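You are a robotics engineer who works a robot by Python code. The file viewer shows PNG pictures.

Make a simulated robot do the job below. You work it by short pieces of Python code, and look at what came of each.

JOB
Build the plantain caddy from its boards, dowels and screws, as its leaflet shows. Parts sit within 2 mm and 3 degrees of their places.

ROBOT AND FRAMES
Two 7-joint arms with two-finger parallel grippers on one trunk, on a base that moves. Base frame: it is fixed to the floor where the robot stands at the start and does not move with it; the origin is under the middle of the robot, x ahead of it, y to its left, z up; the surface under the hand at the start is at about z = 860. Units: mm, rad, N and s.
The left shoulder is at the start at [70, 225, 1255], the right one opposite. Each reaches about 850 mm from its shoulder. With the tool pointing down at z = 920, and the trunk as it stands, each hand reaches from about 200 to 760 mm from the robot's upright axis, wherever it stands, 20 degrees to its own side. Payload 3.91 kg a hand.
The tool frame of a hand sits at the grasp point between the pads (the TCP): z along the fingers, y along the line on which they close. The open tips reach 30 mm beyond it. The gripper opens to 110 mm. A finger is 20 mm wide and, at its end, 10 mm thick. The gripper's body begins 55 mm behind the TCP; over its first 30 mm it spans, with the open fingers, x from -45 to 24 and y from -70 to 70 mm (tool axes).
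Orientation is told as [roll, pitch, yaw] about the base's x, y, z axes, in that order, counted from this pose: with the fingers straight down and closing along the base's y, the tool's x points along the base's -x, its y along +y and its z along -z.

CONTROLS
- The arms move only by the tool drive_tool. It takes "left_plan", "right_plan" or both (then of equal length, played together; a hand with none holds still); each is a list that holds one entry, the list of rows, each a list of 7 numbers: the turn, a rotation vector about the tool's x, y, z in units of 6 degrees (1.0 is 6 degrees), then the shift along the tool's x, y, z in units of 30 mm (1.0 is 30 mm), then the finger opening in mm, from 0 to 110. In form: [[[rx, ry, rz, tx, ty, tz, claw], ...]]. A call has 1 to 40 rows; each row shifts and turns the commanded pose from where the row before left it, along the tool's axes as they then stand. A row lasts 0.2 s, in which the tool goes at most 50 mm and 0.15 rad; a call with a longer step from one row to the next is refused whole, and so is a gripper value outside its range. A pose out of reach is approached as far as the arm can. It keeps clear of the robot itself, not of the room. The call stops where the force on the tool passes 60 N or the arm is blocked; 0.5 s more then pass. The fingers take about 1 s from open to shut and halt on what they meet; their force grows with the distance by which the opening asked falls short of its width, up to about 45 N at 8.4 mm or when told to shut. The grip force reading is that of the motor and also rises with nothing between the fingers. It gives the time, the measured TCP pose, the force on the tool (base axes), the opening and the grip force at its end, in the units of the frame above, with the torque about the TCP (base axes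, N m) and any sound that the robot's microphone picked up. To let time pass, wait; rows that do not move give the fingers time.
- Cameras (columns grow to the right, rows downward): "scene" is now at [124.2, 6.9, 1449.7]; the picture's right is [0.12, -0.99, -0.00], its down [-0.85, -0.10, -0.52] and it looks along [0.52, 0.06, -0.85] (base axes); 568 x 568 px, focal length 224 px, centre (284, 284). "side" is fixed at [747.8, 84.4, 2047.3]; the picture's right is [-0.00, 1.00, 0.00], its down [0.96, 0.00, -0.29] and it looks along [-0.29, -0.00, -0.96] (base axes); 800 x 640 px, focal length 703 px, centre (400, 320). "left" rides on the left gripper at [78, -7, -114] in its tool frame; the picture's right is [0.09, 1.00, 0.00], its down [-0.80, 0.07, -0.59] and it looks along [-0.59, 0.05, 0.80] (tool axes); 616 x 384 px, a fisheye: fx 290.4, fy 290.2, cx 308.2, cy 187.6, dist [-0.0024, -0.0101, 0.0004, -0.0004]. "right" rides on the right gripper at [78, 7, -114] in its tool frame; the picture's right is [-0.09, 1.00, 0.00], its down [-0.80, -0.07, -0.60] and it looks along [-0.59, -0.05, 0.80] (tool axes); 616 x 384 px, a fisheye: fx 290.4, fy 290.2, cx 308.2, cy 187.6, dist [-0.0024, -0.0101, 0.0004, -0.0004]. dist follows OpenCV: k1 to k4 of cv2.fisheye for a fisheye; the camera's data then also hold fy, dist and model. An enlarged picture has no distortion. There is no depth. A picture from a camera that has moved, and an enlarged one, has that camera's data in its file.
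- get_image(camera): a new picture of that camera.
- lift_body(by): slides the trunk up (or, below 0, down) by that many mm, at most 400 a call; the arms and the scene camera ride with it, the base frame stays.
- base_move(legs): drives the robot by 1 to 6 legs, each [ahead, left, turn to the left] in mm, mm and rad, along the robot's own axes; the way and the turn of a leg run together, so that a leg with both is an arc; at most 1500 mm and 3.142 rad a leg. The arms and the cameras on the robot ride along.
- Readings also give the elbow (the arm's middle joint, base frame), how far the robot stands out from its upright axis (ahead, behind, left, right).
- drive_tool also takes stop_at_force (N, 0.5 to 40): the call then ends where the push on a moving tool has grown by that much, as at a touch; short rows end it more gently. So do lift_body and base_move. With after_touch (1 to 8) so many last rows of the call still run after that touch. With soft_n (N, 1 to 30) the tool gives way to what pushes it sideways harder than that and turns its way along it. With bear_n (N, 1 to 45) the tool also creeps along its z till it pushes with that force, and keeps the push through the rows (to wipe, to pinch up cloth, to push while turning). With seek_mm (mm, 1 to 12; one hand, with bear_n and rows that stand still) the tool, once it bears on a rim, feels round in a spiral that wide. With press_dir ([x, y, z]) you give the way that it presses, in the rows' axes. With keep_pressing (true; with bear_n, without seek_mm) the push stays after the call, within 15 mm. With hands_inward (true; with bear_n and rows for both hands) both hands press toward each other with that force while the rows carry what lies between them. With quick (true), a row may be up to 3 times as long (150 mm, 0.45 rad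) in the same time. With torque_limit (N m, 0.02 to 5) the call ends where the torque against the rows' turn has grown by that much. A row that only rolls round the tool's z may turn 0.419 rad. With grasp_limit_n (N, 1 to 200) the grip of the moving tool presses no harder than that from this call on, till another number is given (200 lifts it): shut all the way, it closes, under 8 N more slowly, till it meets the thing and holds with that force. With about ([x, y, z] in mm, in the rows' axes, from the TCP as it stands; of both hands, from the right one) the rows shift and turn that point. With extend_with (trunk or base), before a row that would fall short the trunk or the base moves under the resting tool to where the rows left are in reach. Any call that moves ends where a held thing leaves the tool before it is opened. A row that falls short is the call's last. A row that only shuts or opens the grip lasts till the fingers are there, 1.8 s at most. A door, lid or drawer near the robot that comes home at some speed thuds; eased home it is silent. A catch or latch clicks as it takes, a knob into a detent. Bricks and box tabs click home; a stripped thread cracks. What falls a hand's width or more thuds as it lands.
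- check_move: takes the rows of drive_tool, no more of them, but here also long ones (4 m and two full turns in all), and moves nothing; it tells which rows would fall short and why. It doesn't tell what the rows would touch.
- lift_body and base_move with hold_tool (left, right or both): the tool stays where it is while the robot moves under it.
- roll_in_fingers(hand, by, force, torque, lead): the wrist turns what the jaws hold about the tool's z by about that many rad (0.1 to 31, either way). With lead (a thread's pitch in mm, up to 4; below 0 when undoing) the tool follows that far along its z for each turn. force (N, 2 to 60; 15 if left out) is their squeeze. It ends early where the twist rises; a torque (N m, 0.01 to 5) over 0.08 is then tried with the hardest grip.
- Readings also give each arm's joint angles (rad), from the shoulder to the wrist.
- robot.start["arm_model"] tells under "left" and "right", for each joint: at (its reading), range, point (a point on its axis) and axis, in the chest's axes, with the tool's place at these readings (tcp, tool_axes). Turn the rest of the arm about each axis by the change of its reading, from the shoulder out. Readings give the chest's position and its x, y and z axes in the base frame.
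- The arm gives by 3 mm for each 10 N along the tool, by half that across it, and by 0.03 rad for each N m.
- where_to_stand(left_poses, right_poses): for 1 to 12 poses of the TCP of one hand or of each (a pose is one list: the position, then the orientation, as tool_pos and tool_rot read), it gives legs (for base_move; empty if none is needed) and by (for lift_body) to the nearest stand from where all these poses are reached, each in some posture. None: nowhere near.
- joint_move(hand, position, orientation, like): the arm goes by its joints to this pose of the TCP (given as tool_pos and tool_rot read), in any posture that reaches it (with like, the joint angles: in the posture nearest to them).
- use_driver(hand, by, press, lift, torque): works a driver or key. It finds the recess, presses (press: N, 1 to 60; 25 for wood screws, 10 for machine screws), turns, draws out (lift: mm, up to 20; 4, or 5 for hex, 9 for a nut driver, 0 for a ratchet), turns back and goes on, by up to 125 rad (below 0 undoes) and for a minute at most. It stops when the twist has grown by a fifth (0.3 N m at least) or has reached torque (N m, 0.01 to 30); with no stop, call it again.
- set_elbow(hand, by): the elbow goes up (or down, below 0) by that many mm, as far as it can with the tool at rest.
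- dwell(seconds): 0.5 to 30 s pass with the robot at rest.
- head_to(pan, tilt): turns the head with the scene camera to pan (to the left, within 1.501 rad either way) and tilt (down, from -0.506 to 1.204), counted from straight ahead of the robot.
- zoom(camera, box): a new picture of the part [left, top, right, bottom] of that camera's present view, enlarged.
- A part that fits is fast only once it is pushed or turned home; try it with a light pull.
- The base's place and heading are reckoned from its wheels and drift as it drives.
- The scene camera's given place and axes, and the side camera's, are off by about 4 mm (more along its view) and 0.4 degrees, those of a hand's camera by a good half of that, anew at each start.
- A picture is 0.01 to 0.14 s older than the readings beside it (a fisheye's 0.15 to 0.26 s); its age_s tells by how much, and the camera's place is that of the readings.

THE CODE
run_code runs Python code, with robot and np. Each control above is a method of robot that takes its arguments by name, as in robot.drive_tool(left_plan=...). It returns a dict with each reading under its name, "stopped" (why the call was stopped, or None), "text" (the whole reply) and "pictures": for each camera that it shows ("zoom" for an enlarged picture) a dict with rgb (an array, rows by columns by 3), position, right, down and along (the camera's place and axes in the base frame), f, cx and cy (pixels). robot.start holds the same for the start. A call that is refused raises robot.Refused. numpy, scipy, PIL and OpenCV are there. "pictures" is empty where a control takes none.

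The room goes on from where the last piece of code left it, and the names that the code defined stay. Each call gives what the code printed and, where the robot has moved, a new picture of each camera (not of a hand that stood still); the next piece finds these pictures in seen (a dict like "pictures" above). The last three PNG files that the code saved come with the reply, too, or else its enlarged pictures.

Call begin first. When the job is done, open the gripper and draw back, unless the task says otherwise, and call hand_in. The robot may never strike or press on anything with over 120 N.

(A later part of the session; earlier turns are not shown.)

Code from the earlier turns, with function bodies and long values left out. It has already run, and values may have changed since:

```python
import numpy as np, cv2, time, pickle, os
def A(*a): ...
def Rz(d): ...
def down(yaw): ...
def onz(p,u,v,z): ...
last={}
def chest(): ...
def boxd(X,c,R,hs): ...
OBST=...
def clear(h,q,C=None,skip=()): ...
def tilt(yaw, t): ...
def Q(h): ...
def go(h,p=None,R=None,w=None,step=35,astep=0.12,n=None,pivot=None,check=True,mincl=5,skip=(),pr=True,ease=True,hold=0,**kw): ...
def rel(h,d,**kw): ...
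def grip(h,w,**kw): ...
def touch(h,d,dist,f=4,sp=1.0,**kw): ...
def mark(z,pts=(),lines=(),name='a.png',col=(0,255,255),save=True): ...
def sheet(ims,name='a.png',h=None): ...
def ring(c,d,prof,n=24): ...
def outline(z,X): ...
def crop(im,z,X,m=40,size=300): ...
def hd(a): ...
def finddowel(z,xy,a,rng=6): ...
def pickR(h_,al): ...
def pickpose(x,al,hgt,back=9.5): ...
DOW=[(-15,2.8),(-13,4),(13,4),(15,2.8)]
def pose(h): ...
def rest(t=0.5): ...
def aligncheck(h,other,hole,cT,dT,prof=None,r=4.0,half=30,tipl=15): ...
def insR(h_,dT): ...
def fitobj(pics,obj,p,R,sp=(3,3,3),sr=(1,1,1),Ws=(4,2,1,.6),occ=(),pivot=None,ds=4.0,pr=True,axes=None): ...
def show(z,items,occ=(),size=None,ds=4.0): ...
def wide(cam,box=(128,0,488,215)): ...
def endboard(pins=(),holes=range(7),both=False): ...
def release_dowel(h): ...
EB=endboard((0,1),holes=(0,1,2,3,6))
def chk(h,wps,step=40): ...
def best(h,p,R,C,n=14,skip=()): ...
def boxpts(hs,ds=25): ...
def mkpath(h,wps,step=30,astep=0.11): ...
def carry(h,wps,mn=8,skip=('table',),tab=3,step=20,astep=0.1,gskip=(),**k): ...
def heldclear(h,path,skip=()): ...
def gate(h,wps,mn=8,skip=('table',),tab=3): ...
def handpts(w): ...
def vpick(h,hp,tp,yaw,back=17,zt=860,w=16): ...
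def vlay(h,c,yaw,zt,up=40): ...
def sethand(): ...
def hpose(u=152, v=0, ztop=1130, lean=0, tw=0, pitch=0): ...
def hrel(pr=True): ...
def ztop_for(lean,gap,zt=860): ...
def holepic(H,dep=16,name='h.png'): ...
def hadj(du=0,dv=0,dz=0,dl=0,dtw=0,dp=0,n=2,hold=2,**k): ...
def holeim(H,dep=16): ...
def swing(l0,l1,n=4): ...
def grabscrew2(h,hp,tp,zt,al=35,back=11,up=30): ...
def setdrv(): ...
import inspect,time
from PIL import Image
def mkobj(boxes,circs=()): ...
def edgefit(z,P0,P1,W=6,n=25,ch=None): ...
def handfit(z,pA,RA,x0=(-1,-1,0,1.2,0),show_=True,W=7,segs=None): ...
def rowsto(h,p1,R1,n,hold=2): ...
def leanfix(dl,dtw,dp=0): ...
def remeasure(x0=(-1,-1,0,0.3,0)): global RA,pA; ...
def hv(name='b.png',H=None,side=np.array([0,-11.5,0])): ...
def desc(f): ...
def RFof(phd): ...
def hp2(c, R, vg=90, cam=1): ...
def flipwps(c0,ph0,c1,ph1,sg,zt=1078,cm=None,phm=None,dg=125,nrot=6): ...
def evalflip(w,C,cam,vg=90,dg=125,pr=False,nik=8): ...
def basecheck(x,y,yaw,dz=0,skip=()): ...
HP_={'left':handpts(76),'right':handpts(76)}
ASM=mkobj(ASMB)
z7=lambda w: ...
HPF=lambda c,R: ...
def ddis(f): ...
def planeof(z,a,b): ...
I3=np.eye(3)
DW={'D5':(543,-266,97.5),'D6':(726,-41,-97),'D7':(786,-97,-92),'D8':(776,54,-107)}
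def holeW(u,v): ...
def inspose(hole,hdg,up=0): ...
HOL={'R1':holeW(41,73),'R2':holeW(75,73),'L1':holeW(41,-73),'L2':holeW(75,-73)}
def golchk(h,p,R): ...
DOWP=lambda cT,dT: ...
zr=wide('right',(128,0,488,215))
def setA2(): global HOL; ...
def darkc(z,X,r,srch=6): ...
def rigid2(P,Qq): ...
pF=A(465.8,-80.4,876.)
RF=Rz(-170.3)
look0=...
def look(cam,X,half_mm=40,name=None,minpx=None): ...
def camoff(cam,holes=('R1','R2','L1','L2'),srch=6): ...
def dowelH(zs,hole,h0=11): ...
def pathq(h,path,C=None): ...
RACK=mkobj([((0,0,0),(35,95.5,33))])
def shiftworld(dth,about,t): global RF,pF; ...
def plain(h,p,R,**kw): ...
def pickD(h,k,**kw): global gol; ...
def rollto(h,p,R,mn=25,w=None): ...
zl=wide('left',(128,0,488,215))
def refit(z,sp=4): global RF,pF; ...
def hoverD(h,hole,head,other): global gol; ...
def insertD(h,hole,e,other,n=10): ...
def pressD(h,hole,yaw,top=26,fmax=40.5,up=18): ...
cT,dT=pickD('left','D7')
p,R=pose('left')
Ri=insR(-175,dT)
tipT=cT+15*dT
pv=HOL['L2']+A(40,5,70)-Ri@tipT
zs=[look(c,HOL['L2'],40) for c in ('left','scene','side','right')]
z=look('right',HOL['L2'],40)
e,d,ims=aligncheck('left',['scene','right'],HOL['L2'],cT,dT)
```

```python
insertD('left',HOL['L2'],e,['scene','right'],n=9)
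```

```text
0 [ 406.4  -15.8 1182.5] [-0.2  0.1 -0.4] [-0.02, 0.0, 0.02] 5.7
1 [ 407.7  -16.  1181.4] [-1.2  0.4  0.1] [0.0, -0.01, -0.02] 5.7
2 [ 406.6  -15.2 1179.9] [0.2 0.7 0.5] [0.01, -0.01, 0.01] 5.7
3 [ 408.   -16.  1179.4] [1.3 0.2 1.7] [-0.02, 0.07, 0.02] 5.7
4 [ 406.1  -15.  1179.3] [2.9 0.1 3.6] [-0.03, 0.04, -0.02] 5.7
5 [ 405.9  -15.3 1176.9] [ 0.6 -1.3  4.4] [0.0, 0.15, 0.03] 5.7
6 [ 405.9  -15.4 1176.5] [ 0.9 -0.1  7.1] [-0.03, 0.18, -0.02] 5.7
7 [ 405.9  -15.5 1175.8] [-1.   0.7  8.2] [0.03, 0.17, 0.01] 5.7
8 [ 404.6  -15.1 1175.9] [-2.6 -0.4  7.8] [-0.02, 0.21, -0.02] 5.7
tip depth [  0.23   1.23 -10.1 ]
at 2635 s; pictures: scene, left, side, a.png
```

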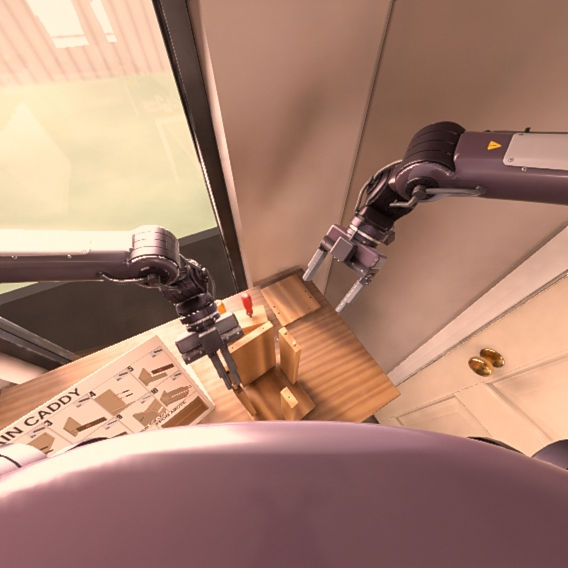

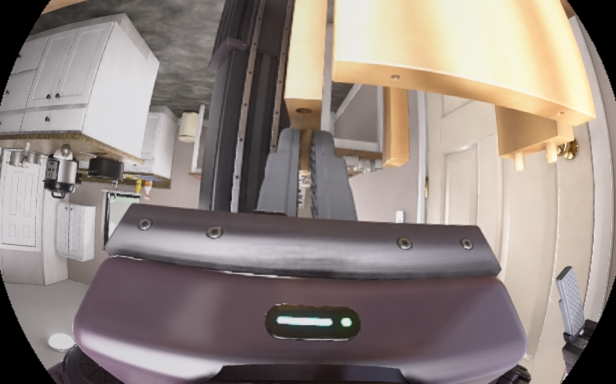

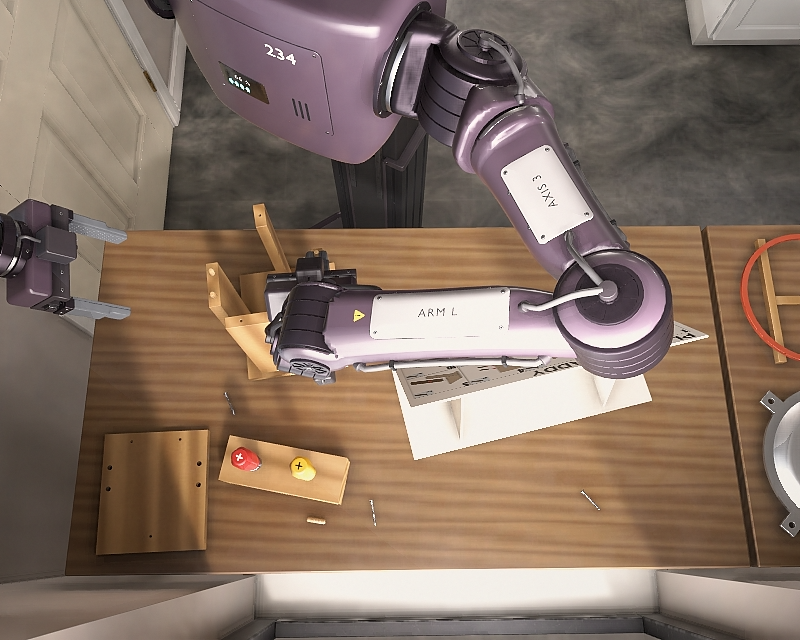

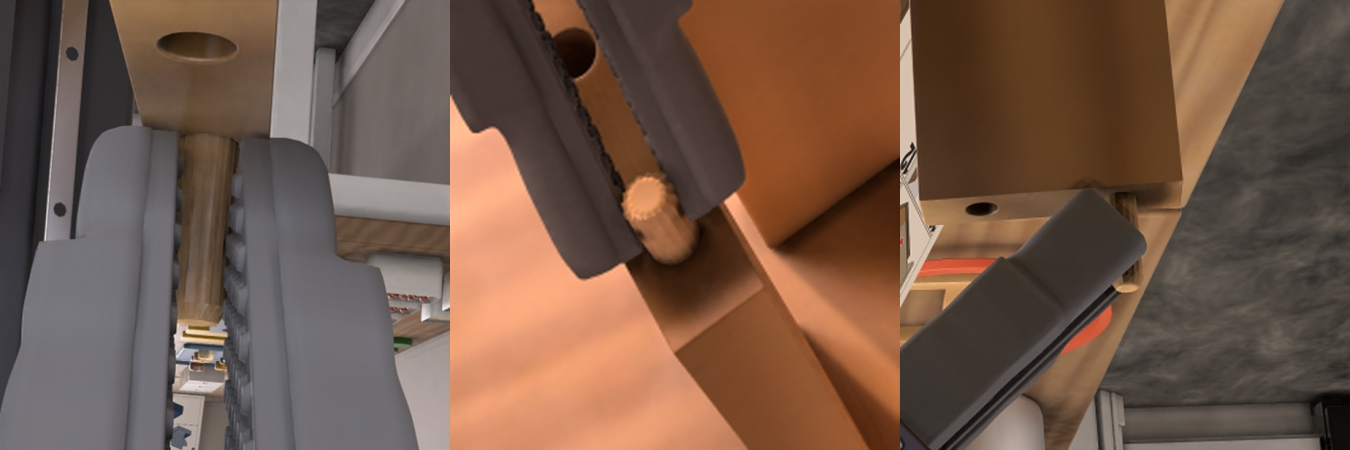

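```python
release_dowel('left'); HP_['left']=handpts(20)
OBST['dowels']=(pF+RF@A(58,0,283),RF.copy(),A(22,78,13))
p,R=pose('left')
go('left',p+A(35,3,35),R,skip=('dowels',))
carry('left',[(A(550,5,1290),R)])
rollto('left',A(700,30,1240),pickR(-97,42),w=30); HP_['left']=handpts(30)
pp,Rp=pickpose(A(*DW['D6']),42,25,9)
wp=[(A(745,20,1170),Rp),(A(pp[0]+6,pp[1]+8,1030),Rp)]
print(gate('left',wp+[(A(pp[0],pp[1],985),Rp),(pp-[0,0,25],Rp)],mn=0,tab=-5))
carry('left',wp); print(clear('left',Q('left')))
rest(0.6)
zl=wide('left',(128,0,488,215))
Image.fromarray(show(zl,[(RACK,OBST['rack'][0]+[0,0,1],OBST['rack'][1])])).save('a.png')
```

```text
left p [ 452.9  -11.1 1243.6] z [-0.741, -0.064, -0.669] y [0.089, -0.996, -0.003] F [-0.3, -0.2, -0.6] M [0.0, -0.03, 0.02] w 20.1 g 0.0 | q [2.17, 0.89, -2.16, 2.11, -1.09, 1.08, 0.26] el [542.0, 293.0, 1513.0] 
gate ([(51, 'dowels'), (72, 'chest'), (73, 'botb')], 1218)
left p [ 549.9    6.3 1290.3] z [-0.741, -0.064, -0.669] y [0.089, -0.996, -0.003] F [-1.5, 0.1, 0.0] M [0.04, -0.02, 0.0] w 20.1 g 0.1 | q [2.4, 0.6, -2.52, 1.75, -1.28, 1.41, -0.25] el [524.0, 229.0, 1588.0] 
[(True, 0.15, np.float64(-2.103116967972381), 4, (117, 'pane'), {'ok': True, 'cl': (119, 'pane16'), 'sc': 175, 'mg': 0.02}), (False, np.float64(0.020000000000000018), np.float64(-4.180068339207205), -4, (117, 'pane'), {'ok': False, 'cl': (-13, 'pane16'), 'sc': 175, 'mg': 0.02})]
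left p [ 701.3   29.8 1240.2] z [-0.081, -0.663, -0.744] y [-0.993, 0.121, -0.0] F [-0.1, 0.5, -0.6] M [-0.01, 0.02, 0.01] w 30.1 g 0.0 | q [2.17, 1.34, -2.14, 1.82, -0.95, 0.61, -2.13] el [483.0, 394.0, 1447.0] 
Traceback (most recent call last):
  File "code393", line 9, in <module>
    print(gate('left',wp+[(A(pp[0],pp[1],985),Rp),(pp-[0,0,25],Rp)],mn=0,tab=-5))
          ~~~~^^^^^^^^^^^^^^^^^^^^^^^^^^^^^^^^^^^^^^^^^^^^^^^^^^^^^^^^^^^^^^^^^^
  File "code139", line 20, in gate
    path=mkpath(h,wps,step=6,astep=0.04); hc=heldclear(h,path,skip=skip); assert hc[0][0]>=mn,('held clearance',hc)
                                                                                 ^^^^^^^^^^^^
AssertionError: ('held clearance', [(-2, 'rack'), (19, 'drivers'), (49, 'leafb')])
at 2646 s; pictures: scene, left, side
```

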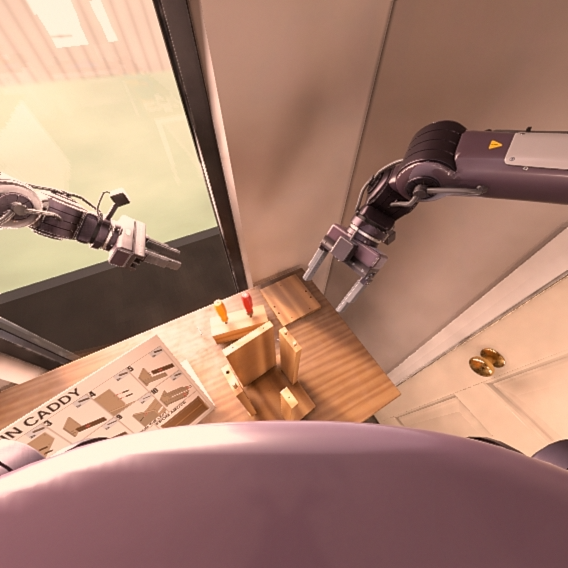

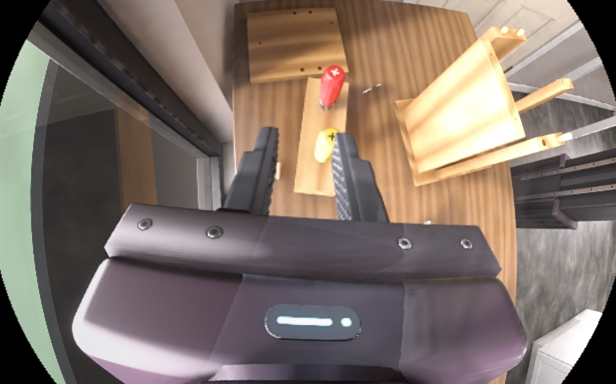

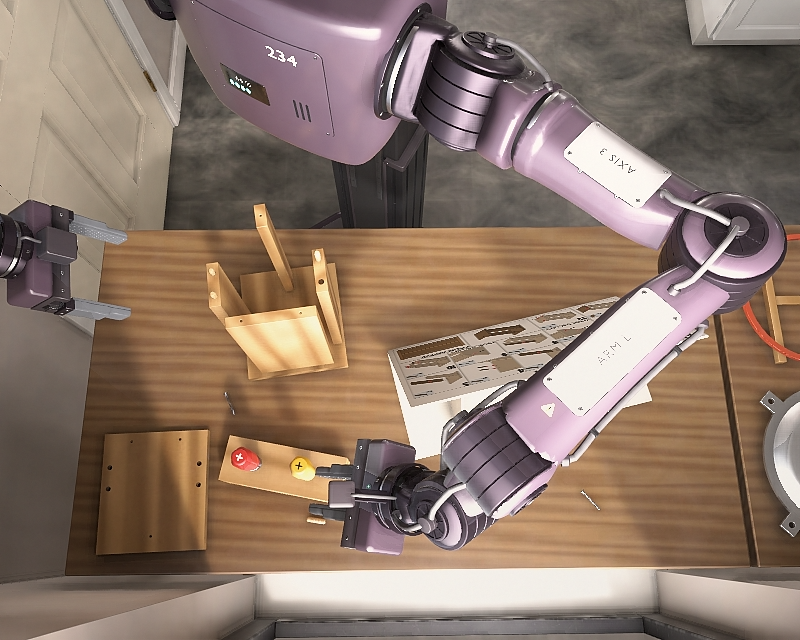

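```python
rk=(A(649.2,-78.6,893),Rz(-9.45),A(35,95.5,33))
for w in (22,15):
  for a in (-97,-104,-110):
    HPt=handpts(w); m=[]
    for hg in (0,10,25,50):
        p,R=pickpose(A(DW['D6'][0],DW['D6'][1],a),42,hg,9)
        X=p+HPt@R.T; d=boxd(X,*rk); i=np.argmin(d); m.append((round(float(d[i]),1),np.round(HPt[i]).tolist()))
    print(w,a,m)
carry('left',wp); print(clear('left',Q('left')))
rest(0.6)
zl=wide('left',(128,0,488,215))
res=fitobj([zl],RACK,rk[0],rk[1],sp=(3,3,0.01),sr=(0.005,0.005,1.5),Ws=(3,2,1),ds=3.0); print(res[0])
Image.fromarray(show(zl,[(RACK,res[0],res[1])])).save('a.png')
```

```text
22 -97 [(4.9, [-10.0, 26.0, -7.0]), (4.9, [-10.0, 26.0, -7.0]), (4.9, [-10.0, 26.0, -7.0]), (6.6, [-10.0, 26.0, 3.0])]
22 -104 [(7.4, [10.0, 26.0, 3.0]), (7.4, [10.0, 26.0, 3.0]), (7.4, [10.0, 26.0, 3.0]), (9.5, [-10.0, 26.0, 3.0])]
22 -110 [(9.0, [10.0, 26.0, 3.0]), (9.0, [10.0, 26.0, 3.0]), (9.0, [10.0, 26.0, 3.0]), (9.6, [10.0, 22.0, 30.0])]
15 -97 [(8.4, [-10.0, 22.0, -7.0]), (8.4, [-10.0, 22.0, -7.0]), (8.4, [-10.0, 22.0, -7.0]), (9.6, [-10.0, 22.0, 3.0])]
15 -104 [(10.9, [10.0, 22.0, 3.0]), (10.9, [10.0, 22.0, 3.0]), (10.9, [10.0, 22.0, 3.0]), (12.7, [-10.0, 22.0, 3.0])]
15 -110 [(12.4, [10.0, 22.0, 3.0]), (12.4, [10.0, 22.0, 3.0]), (12.4, [10.0, 22.0, 3.0]), (13.1, [10.0, 18.0, 30.0])]
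gate ([(25, 'drivers'), (72, 'pane'), (75, 'rack')], 1001)
left p [ 735.1   -0.1 1029.8] z [-0.087, -0.665, -0.742] y [-0.992, 0.129, 0.001] F [-0.6, 0.4, -0.4] M [0.03, -0.02, 0.01] w 30.1 g 0.1 | q [1.56, 1.04, -2.17, 1.46, -0.39, 0.55, -2.19] el [549.0, 323.0, 1398.0] 
(64, 'drivers15')
fit n [184] in 0.28 d [-1.53 -2.52  0.  ] rot [-0.   -0.    0.51] sd [0.05 0.12 0.01] [0.   0.   0.04]
[647.67 -81.12 893.  ]
at 2650 s; pictures: scene, left, side, a.png
```

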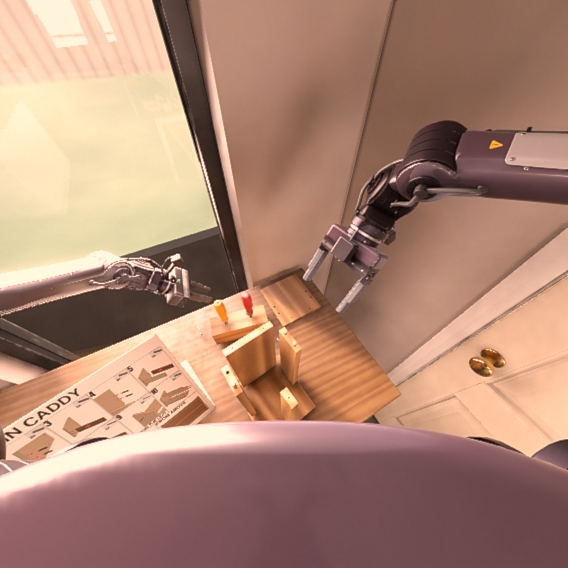

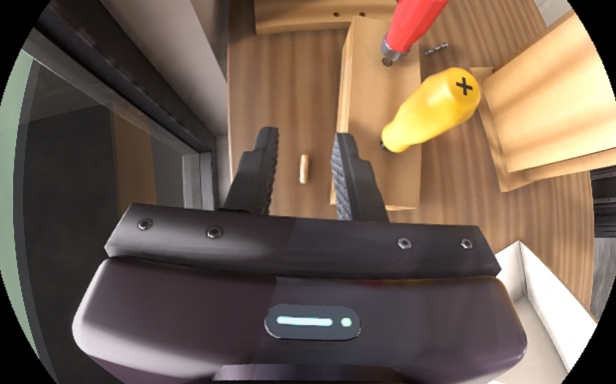

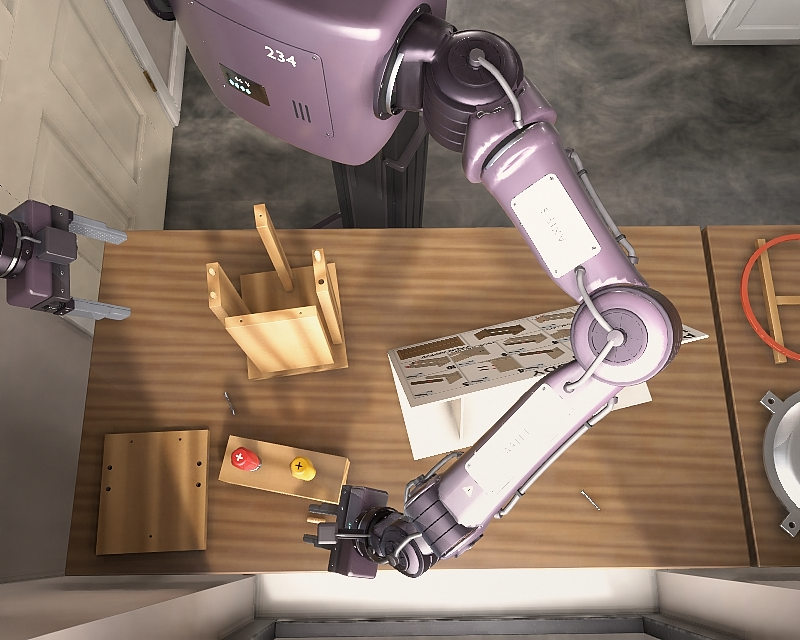

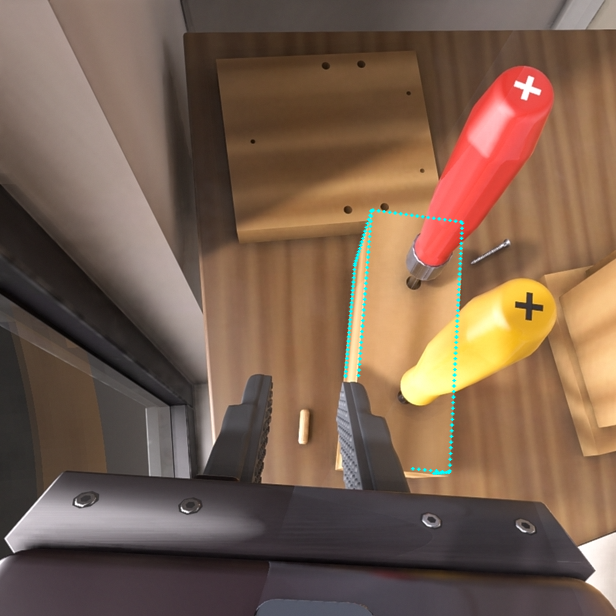

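```python
h='left'; x=A(*DW['D6'])
grip(h,16); HP_[h]=handpts(16)
p,R=pickpose(x,42,75,9); go(h,p+[3,0,0],R,pr=False,step=20)
p,R=pickpose(x,42,25,9); go(h,p+[1,0,0],R,hold=2,step=12,pr=False,stop_at_force=4); assert not last['stopped']; rest(0.6)
zd=look(h,A(x[0],x[1],864),35); x,s,im=finddowel(zd,x[:2],x[2],4); print(x,s); assert s>0.7
p,R=pickpose(x,42,4,9); go(h,p,R,step=8,pr=False,stop_at_force=4); assert not last['stopped']
touch(h,[0,0,-1],8,f=2.5,sp=0.6); rel(h,[0,0,0.4],pr=False)
grip(h,0); rest()
zg=look(h,A(x[0],x[1],864),35); x2,s,im2=finddowel(zg,x[:2],x[2],1.5)
pf,Rf=zg['fused']; dT=Rf.T@hd(x[2]); cT=Rf.T@(A(x2[0],x2[1],864)-pf); print(cT,dT,s); cT[1]=0; dT[1]=0; dT=dT/np.linalg.norm(dT)
rel(h,[6,3,45],step=12); rest()
p,R=pose(h); zh=look(h,p+R@cT,35); X=ring(p+R@cT,R@dT,DOW)
sheet([im,crop(mark(zh,lines=outline(zh,X),save=False),zh,X)],'a.png')
HP_[h]=np.vstack([handpts(8),DOWP(cT,dT)])
```

```text
[724.94 -30.18 -97.29] 0.9758947491645813
  >> stopped in row 11 (left hand): the force on the tool changed by as much as was asked; the commanded pose now lies on the row's line, as far along as the tool got
[-0.4   1.44 33.95] [0.74 0.   0.67] 0.5022033452987671
left p [734.9  -5.4 933.7] z [-0.081, -0.665, -0.742] y [-0.992, 0.123, -0.001] F [-0.3, 0.7, -0.2] M [0.01, -0.02, 0.01] w 5.9 g 45.0 | q [1.29, 0.88, -2.13, 1.21, -0.2, 0.57, -2.2] el [558.0, 280.0, 1340.0]
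at 2664 s; pictures: scene, left, side, a.png
```

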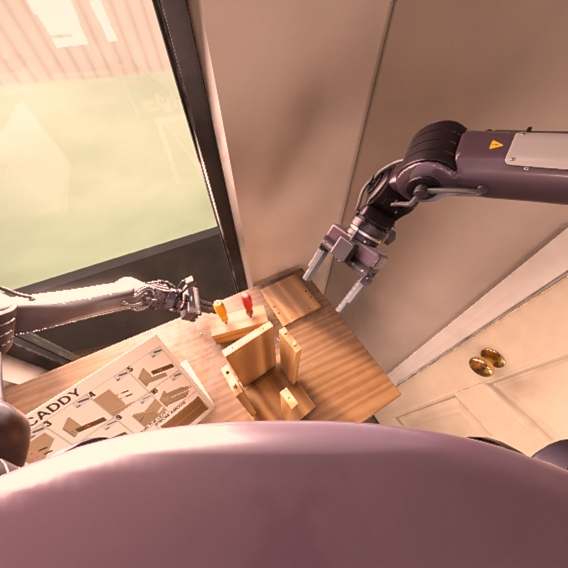

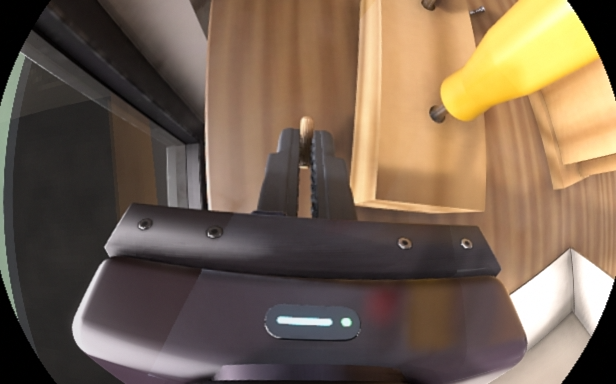

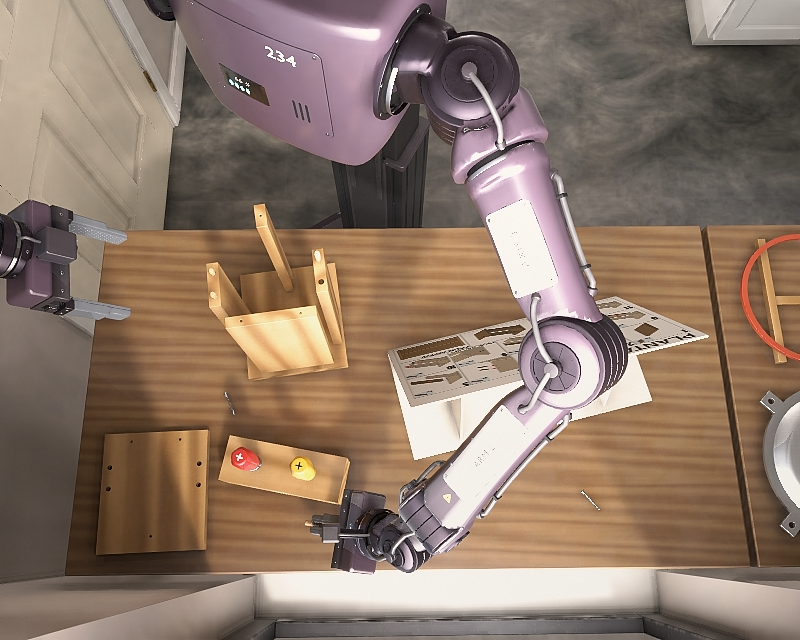

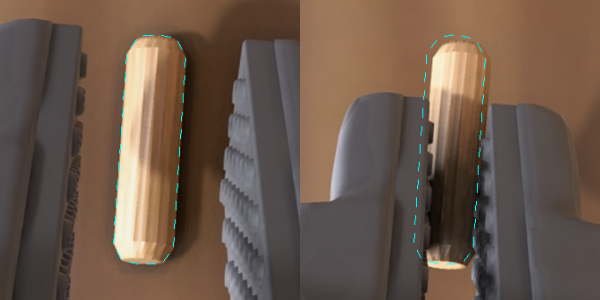

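```python
p,R=pose('left')
carry('left',[(A(748,5,1000),R),(A(750,20,1130),R),(A(700,20,1240),R)],mn=5)
Ri=insR(-175,dT); tipT=cT+15*dT
rollto('left',A(550,0,1290),Ri)
OBST['dowels']=(pF+RF@A(58,0,276),RF.copy(),A(22,78,6)); OBST['dL2']=(HOL['L2']+[0,0,13],I3,A(4,4,13))
pv=HOL['L1']+A(30,3,60)-Ri@tipT
carry('left',[(pv,Ri)])
rest(0.6)
camoff('scene',('L1',),srch=5)
e=hoverD('left',HOL['L1'],-175,['scene','right'])
```

```text
gate ([(17, 'rack'), (38, 'drivers'), (67, 'pane')], 910)
left p [ 700.1   22.1 1238.1] z [-0.082, -0.663, -0.744] y [-0.992, 0.124, -0.001] F [-0.2, -0.8, -0.4] M [-0.01, -0.01, -0.01] w 5.9 g 45.1 | q [2.06, 1.33, -2.03, 1.81, -0.96, 0.58, -2.14] el [488.0, 392.0, 1444.0] 
[(True, 0.15, np.float64(-2.1011582887914146), -4, (119, 'pane'), {'ok': True, 'cl': (120, 'pane16'), 'sc': 177, 'mg': 0.02}), (False, np.float64(0.020000000000000018), np.float64(-4.182027018388172), 4, (117, 'pane'), {'ok': False, 'cl': (44, 'pane12'), 'sc': 152, 'mg': 0.02})]
left p [ 550.4   -1.3 1291.9] z [-0.742, -0.058, -0.667] y [0.079, -0.997, -0.002] F [-0.1, -0.6, -0.6] M [0.01, -0.01, 0.0] w 5.9 g 45.5 | q [2.39, 0.58, -2.5, 1.73, -1.29, 1.42, -0.26] el [527.0, 225.0, 1587.0] 
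gate ([(51, 'dowels'), (57, 'botb'), (58, 'rail-1')], 1202)
left p [ 468.6   -6.1 1240.4] z [-0.737, -0.068, -0.672] y [0.094, -0.996, -0.002] F [0.2, 0.6, 0.9] M [-0.01, -0.09, -0.03] w 5.9 g 45.5 | q [2.19, 0.88, -2.2, 2.07, -1.13, 1.1, 0.19] el [542.0, 291.0, 1519.0] 
scene [ 5.79 -5.96  0.  ] [[0.0, -0.0]]
tip-hole [-3.4  -2.11  8.52] lean deg [0.18 0.18] score 0.67
tip-hole [0.05 0.62 2.9 ] lean deg [-0.21  0.14] score 0.68
tip-hole [ 0.6  -0.21  3.99] lean deg [-0.1   0.13] score 0.68
tip-hole [0.19 0.21 4.41] lean deg [0.14 0.15] score 0.68
at 2683 s; pictures: scene, left, side, a.png
```

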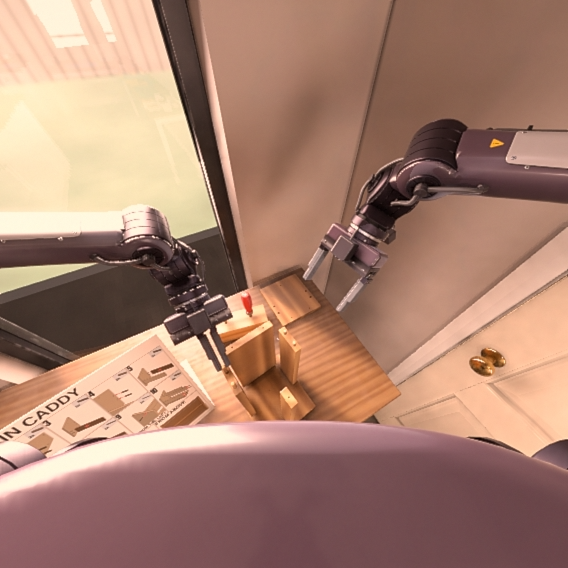

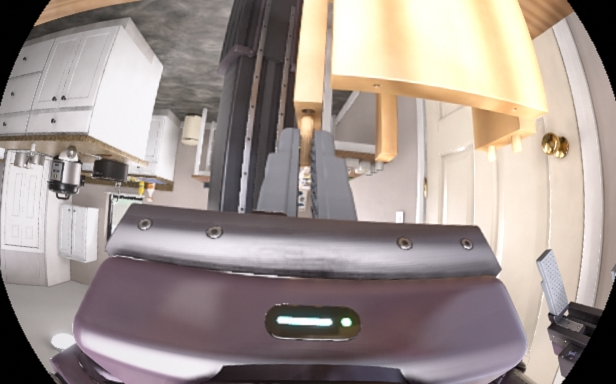

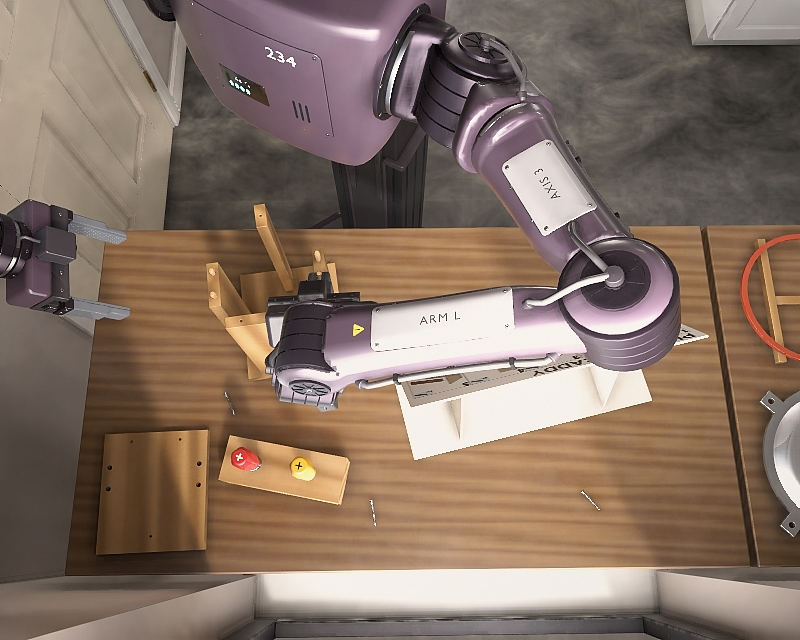

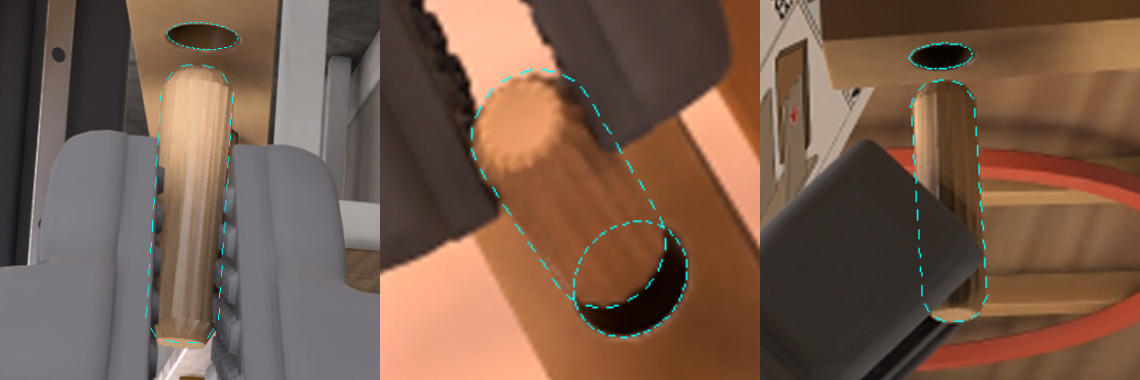

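```python
insertD('left',HOL['L1'],e,['scene','right'],n=9)
```

```text
0 [ 440.9   -8.7 1184.5] [-0.6  0.1  0.3] [0.03, -0.03, 0.0] 5.9
1 [ 440.    -8.3 1182.7] [-0.9  0.5 -0.5] [-0.01, 0.0, -0.03] 5.9
2 [ 440.5   -9.2 1181.5] [-0.2 -0.5 -1. ] [0.01, 0.0, -0.04] 5.9
3 [ 441.7   -8.4 1180.6] [2.7 1.3 3.2] [-0.01, 0.05, -0.02] 5.9
4 [ 440.    -8.5 1179.2] [0.9 1.4 3.5] [0.04, 0.05, -0.01] 5.9
5 [ 441.    -7.6 1178. ] [2.5 1.8 3.5] [0.0, 0.03, -0.03] 5.9
6 [ 441.1   -7.4 1177.7] [-0.2  1.5  4. ] [-0.03, 0.09, -0.01] 5.9
7 [ 442.    -8.6 1175.9] [0.5 1.9 7. ] [-0.02, 0.17, -0.05] 5.9
8 [ 441.3   -8.8 1175.4] [2.1 1.6 9.5] [0.0, 0.18, -0.06] 5.9
tip depth [ 2.57  0.84 -7.74]
at 2691 s; pictures: scene, left, side, a.png
```

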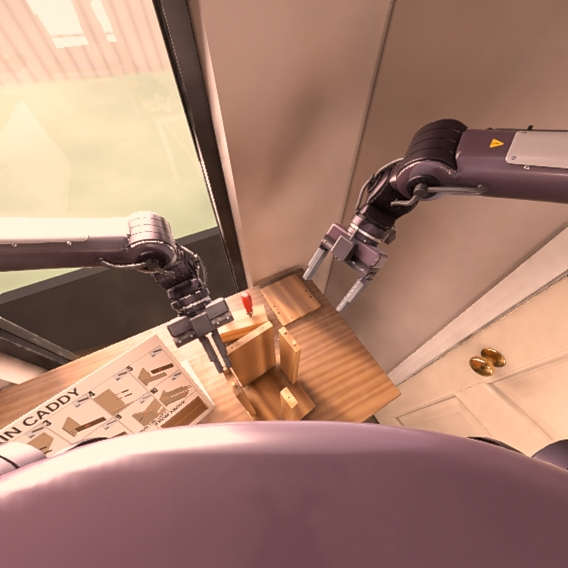

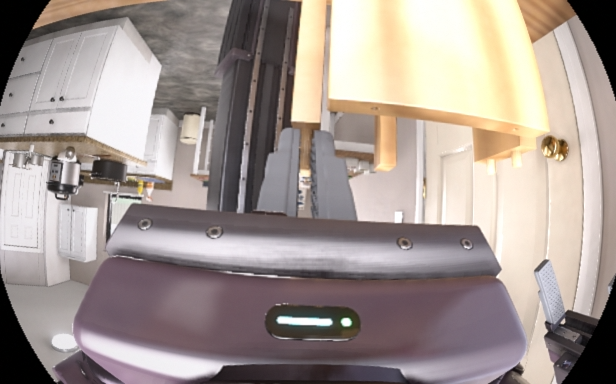

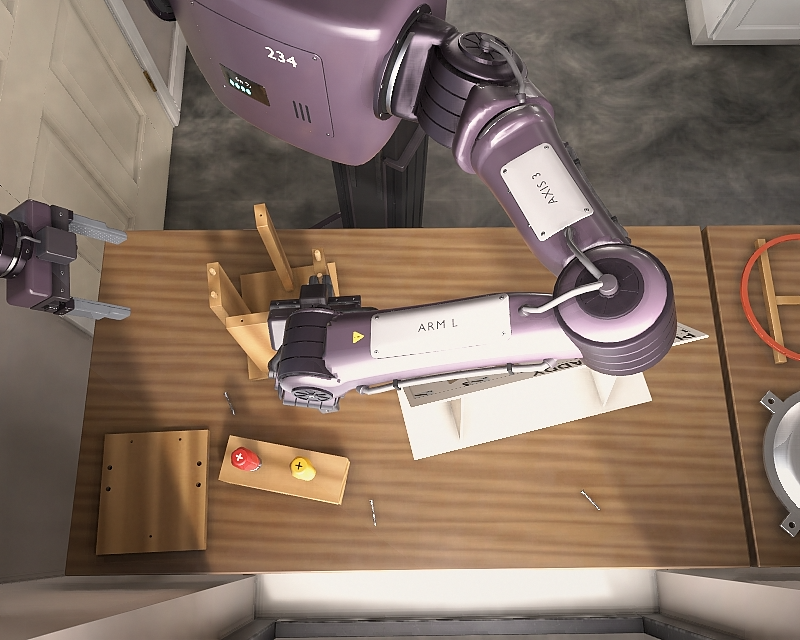

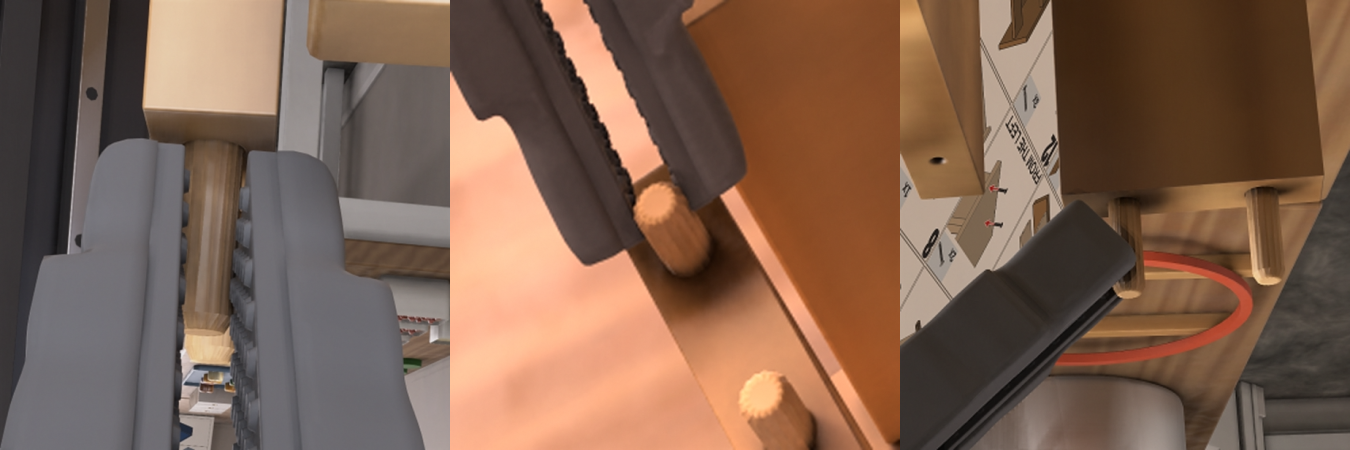

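```python
release_dowel('left'); HP_['left']=handpts(20)
OBST.pop('dL2'); OBST['dowels']=(pF+RF@A(58,0,283),RF.copy(),A(22,78,13))
p,R=pose('left')
go('left',p+A(35,3,35),R,skip=('dowels',))
carry('left',[(A(560,40,1290),R)])
carry('right',[(A(560,-330,1200),down(40))])
carry('right',[(A(650,-320,1080),down(10))])
rest(0.7)
zr=wide('right',(128,0,488,215))
EB=endboard() if callable(endboard) else None
print(EB.boxes,EB.circs)
Image.fromarray(zr['rgb']).save('a.png')
for hk in ('L1','L2'):
    print(hk,[best('left',HOL[hk]+A(0,0,45),down(y),chest(),n=8,skip=('dowels',)) for y in (180,-90)])
```

```text
left p [ 485.9   -4.5 1244.6] z [-0.738, -0.07, -0.671] y [0.09, -0.996, 0.005] F [0.6, 0.4, -0.7] M [0.01, 0.01, -0.02] w 19.9 g 0.0 | q [2.17, 0.86, -2.17, 1.99, -1.24, 1.12, 0.08] el [542.0, 286.0, 1513.0] 
gate ([(73, 'dowels'), (75, 'botb'), (87, 'rail-1')], 1220)
Traceback (most recent call last):
  File "code398", line 5, in <module>
    carry('left',[(A(560,40,1290),R)])
    ~~~~~^^^^^^^^^^^^^^^^^^^^^^^^^^^^^
  File "code138", line 18, in carry
    r=go(h,p,R,step=step,astep=astep,pr=False,skip=gskip,**k); assert not r['stopped'] and 'thud' not in r['text'],r['text']
RuntimeError: left hand would fall short: row 7 (row 7: joint 3, 5 at its end (1 is at the shoulder); short by 7.0 mm and 0.0 rad; another posture of the arm reaches the last pose; with extend_with the robot looks for a place from which the rows are in reach){'ok': False, 'cl': (146, 'leaf18'), 'sc': 145, 'mg': 0.02}
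at 2695 s; pictures: scene, left, side
```

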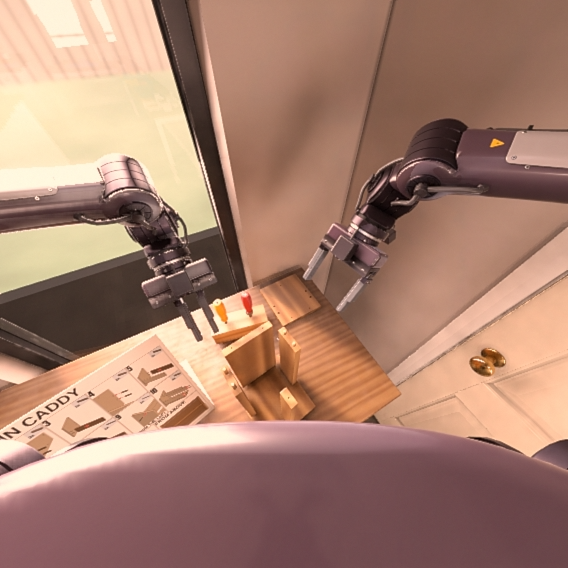

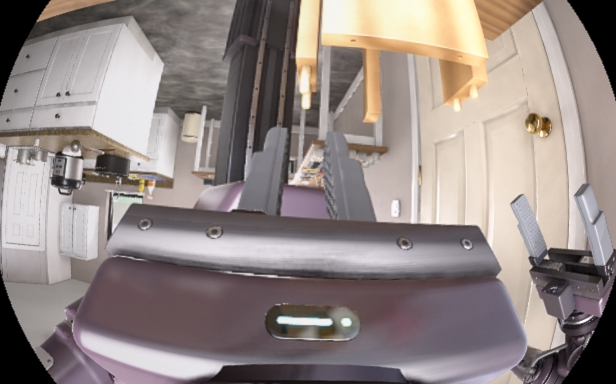

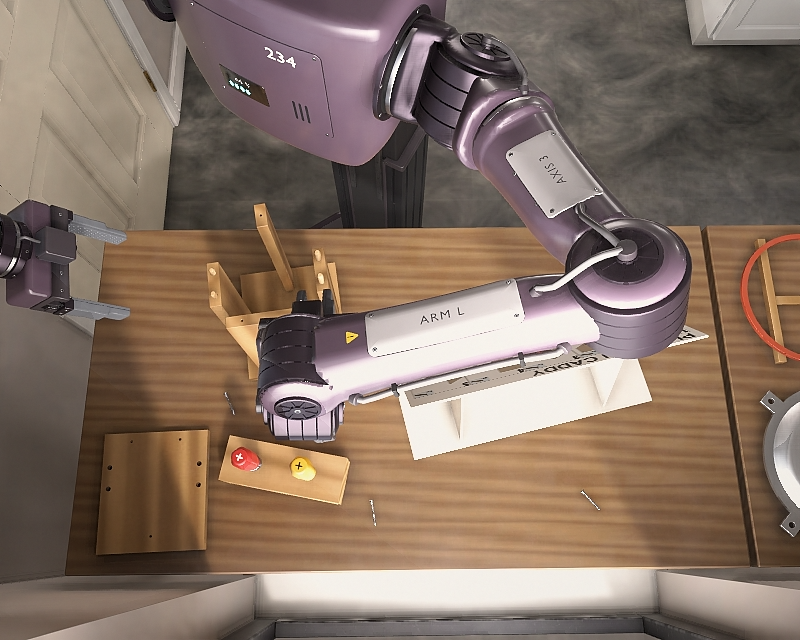

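```python
carry('left',[(A(540,30,1280),tilt(-125,35))])
carry('right',[(A(560,-330,1200),down(40))])
carry('right',[(A(640,-320,1080),down(10))])
rest(0.7)
zr=wide('right',(128,0,488,215))
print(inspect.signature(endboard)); EB=endboard()
print(EB.boxes,EB.circs)
Image.fromarray(zr['rgb']).save('a.png')
```

```text
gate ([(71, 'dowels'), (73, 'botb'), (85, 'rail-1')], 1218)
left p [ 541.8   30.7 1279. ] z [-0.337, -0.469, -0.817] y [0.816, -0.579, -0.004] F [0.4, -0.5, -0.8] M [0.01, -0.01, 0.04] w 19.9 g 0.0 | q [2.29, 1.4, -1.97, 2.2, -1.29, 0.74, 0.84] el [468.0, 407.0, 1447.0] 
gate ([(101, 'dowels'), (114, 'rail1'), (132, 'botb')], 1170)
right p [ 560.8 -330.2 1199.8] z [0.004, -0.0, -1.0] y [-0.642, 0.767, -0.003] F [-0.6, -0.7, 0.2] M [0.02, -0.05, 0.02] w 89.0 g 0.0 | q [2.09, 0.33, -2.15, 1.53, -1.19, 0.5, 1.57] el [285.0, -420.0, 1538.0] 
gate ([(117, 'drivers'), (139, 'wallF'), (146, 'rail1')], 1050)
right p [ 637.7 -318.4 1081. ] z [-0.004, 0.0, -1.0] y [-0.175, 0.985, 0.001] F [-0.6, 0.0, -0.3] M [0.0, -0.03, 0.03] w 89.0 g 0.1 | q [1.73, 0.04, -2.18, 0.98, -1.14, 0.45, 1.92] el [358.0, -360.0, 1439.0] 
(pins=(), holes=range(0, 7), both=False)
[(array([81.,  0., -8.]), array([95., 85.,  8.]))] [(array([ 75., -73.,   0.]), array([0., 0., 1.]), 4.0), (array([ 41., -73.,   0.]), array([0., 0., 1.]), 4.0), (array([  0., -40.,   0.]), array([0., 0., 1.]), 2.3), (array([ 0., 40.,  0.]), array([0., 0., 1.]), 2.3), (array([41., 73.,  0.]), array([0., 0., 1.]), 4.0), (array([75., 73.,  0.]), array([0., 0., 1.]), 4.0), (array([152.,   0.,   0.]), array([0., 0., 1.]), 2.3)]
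at 2705 s; pictures: scene, right, left, side, a.png
```

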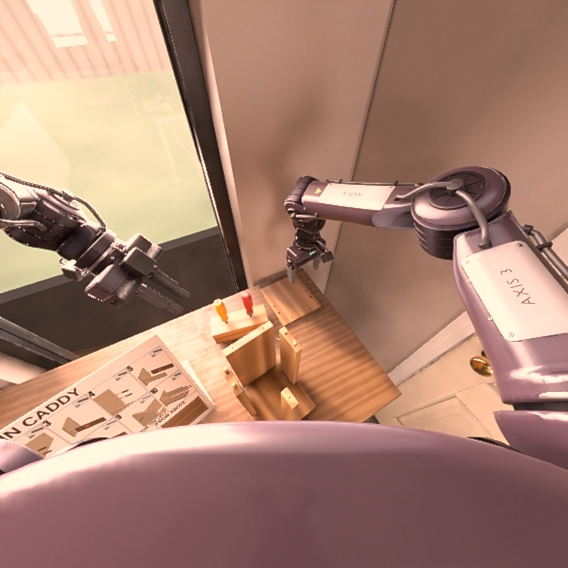

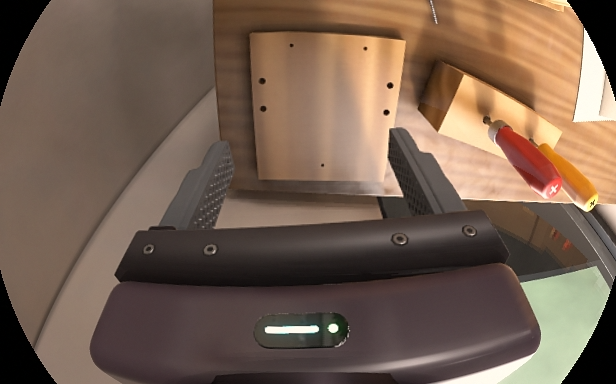

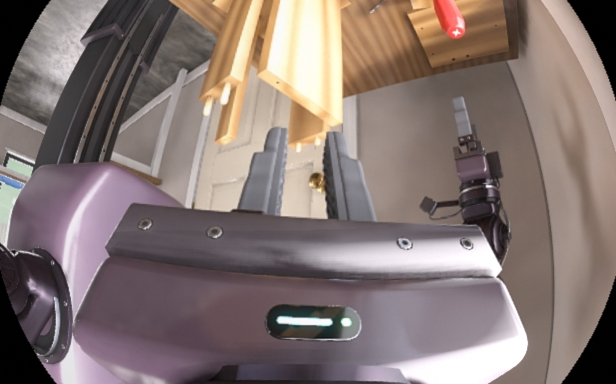

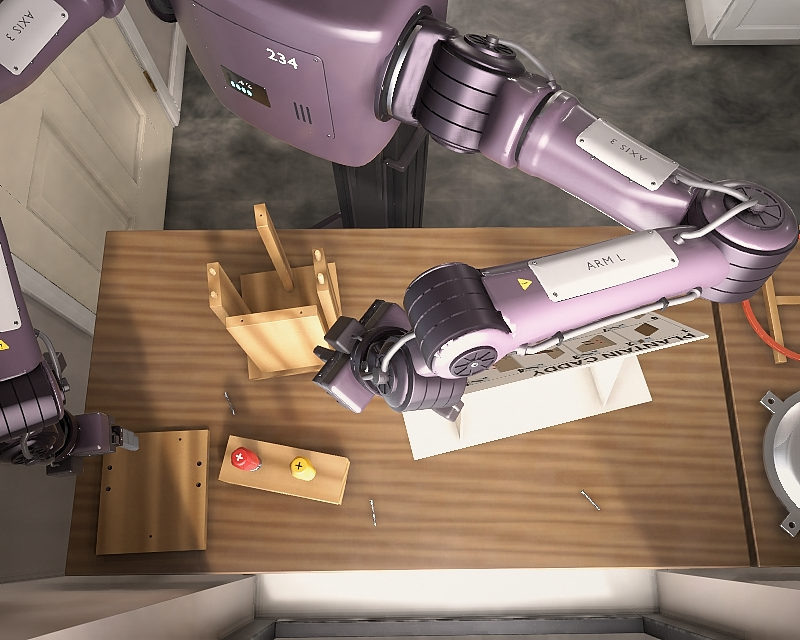

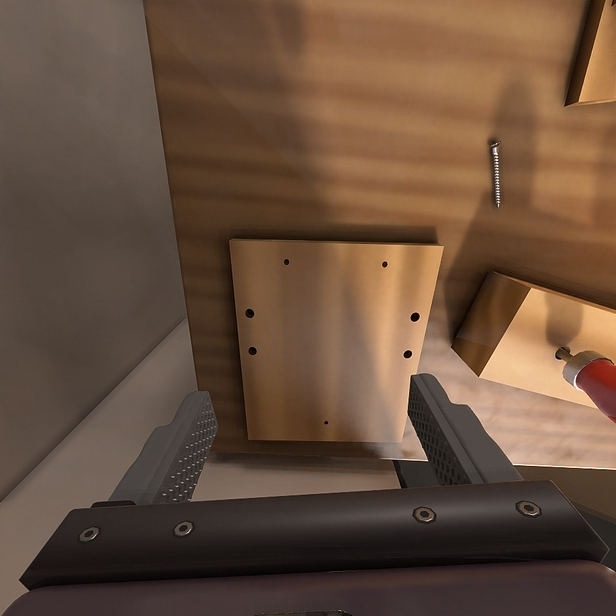

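```python
a=onz(zr,286.5,262,876); b=onz(zr,385,264,876); c=onz(zr,326.5,422.5,876)
pB=(a+b)/2; aB=np.degrees(np.arctan2(*(c-pB)[[1,0]])); print(pB,aB,np.linalg.norm(c-pB))
res=fitobj([zr],EB,pB,Rz(aB),sp=(3,3,1),sr=(0.05,0.05,1.5),Ws=(3,2,1,0.6),ds=3.0); pB,RB=res[0],res[1]
aB=np.degrees(np.arctan2(RB[1,0],RB[0,0])); cB=pB+RB@A(81,0,0); print(pB,aB,cB)
print('right edge',onz(zr,146,10,860),onz(zr,180,260,860),onz(zr,196,390,860))
print('S4',onz(zr,495,143,863),onz(zr,498,207,861),'A corner',onz(zr,566,105,860))
Image.fromarray(show(zr,[(EB,pB,RB),(ASM,pF,RF),(RACK,rk[0],rk[1])])).save('a.png')
zs_=look0('side',A(300,-330,860),200)
print('front',[onz(zs_,*q,860) for q in ((400,200),)])
```

```text
[ 602.75 -301.11  876.  ] 3.92802000790156 152.21389308339022
fit n [395] in 0.51 d [ 0.16 -0.05  0.7 ] rot [ 0.    0.01 -0.1 ] sd [0.04 0.04 0.1 ] [0.04 0.04 0.02]
[ 602.91 -301.16  876.7 ] 3.8311323889233644 [ 683.73 -295.75  876.69]
right edge [ 476.25 -435.97  860.  ] [ 614.29 -432.32  860.  ] [ 736.5  -430.86  860.  ]
S4 [ 518.06 -196.29  863.  ] [ 554.52 -177.92  861.  ] A corner [ 494.09 -154.07  860.  ]
front [array([ 222.76, -337.72,  860.  ])]
at 2705 s; pictures: a.png
```

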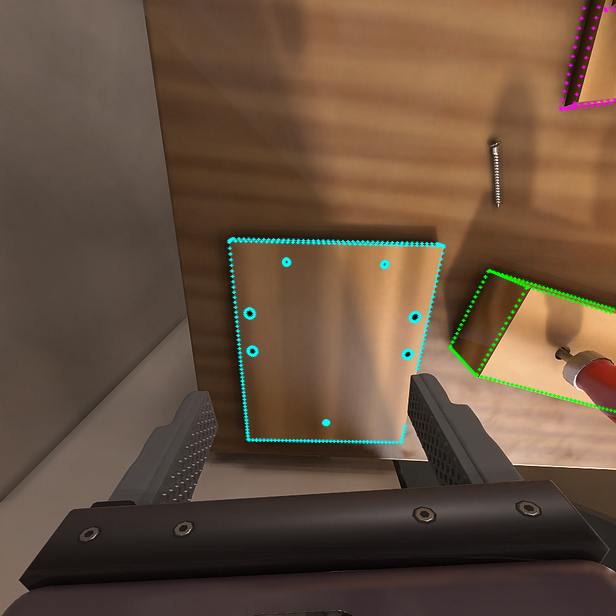

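```python
def Bobst(c,a): OBST['B']=(A(c[0],c[1],868),Rz(a),A(95,85,8))
Bobst(cB,aB)
DP=[((683.7,-295.8),aB),((640,-325),aB),((580,-342),aB-8),((480,-342),aB-36),((380,-342),aB-64),((285,-342),-89)]
BP=boxpts(A(95,85,8),10)
ob={k:OBST[k] for k in ('rack','A')}; ob['S4']=(A(536,-187,863),Rz(27),A(22,5,5))
for (c0_,a0),(c1_,a1) in zip(DP,DP[1:]):
    m=min((round(float(boxd(A(*(np.array(c0_)*(1-t)+np.array(c1_)*t),868)+BP@Rz(a0*(1-t)+a1*t).T,*b).min())),k) for t in np.linspace(0,1,8) for k,b in ob.items())
    print(c1_,m)
grip('right',100); HP_['right']=handpts(100)
wps=[(A(*c,906),down(a+90)) for c,a in DP]
chk('right',[(wps[0][0]+[0,0,60],wps[0][1])]+wps+[(A(238,-342,906),down(1))])
print(heldclear('right',mkpath('right',[(wps[0][0]+[0,0,60],wps[0][1])]+wps),skip=('table','B')))
```

```text
(640, -325) (31, 'rack')
(580, -342) (47, 'S4')
(480, -342) (45, 'S4')
(380, -342) (42, 'A')
(285, -342) (43, 'A')
31 right hand would fall short: row 10, 11, 12, 13 (row 10: joint 3 at its end (1 is at the shoulder); short by 11.0 mm and 0.122 rad; another posture of the arm reaches the last pose; with extend_with the robot looks for a place from which the rows are in reach) {'ok': False, 'cl': (55, 'dowels7'), 'sc': 64, 'mg': 0.02}
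[(72, 'wallF'), (80, 'rack'), (89, 'A')]
at 2706 s; pictures: scene, right, side
```

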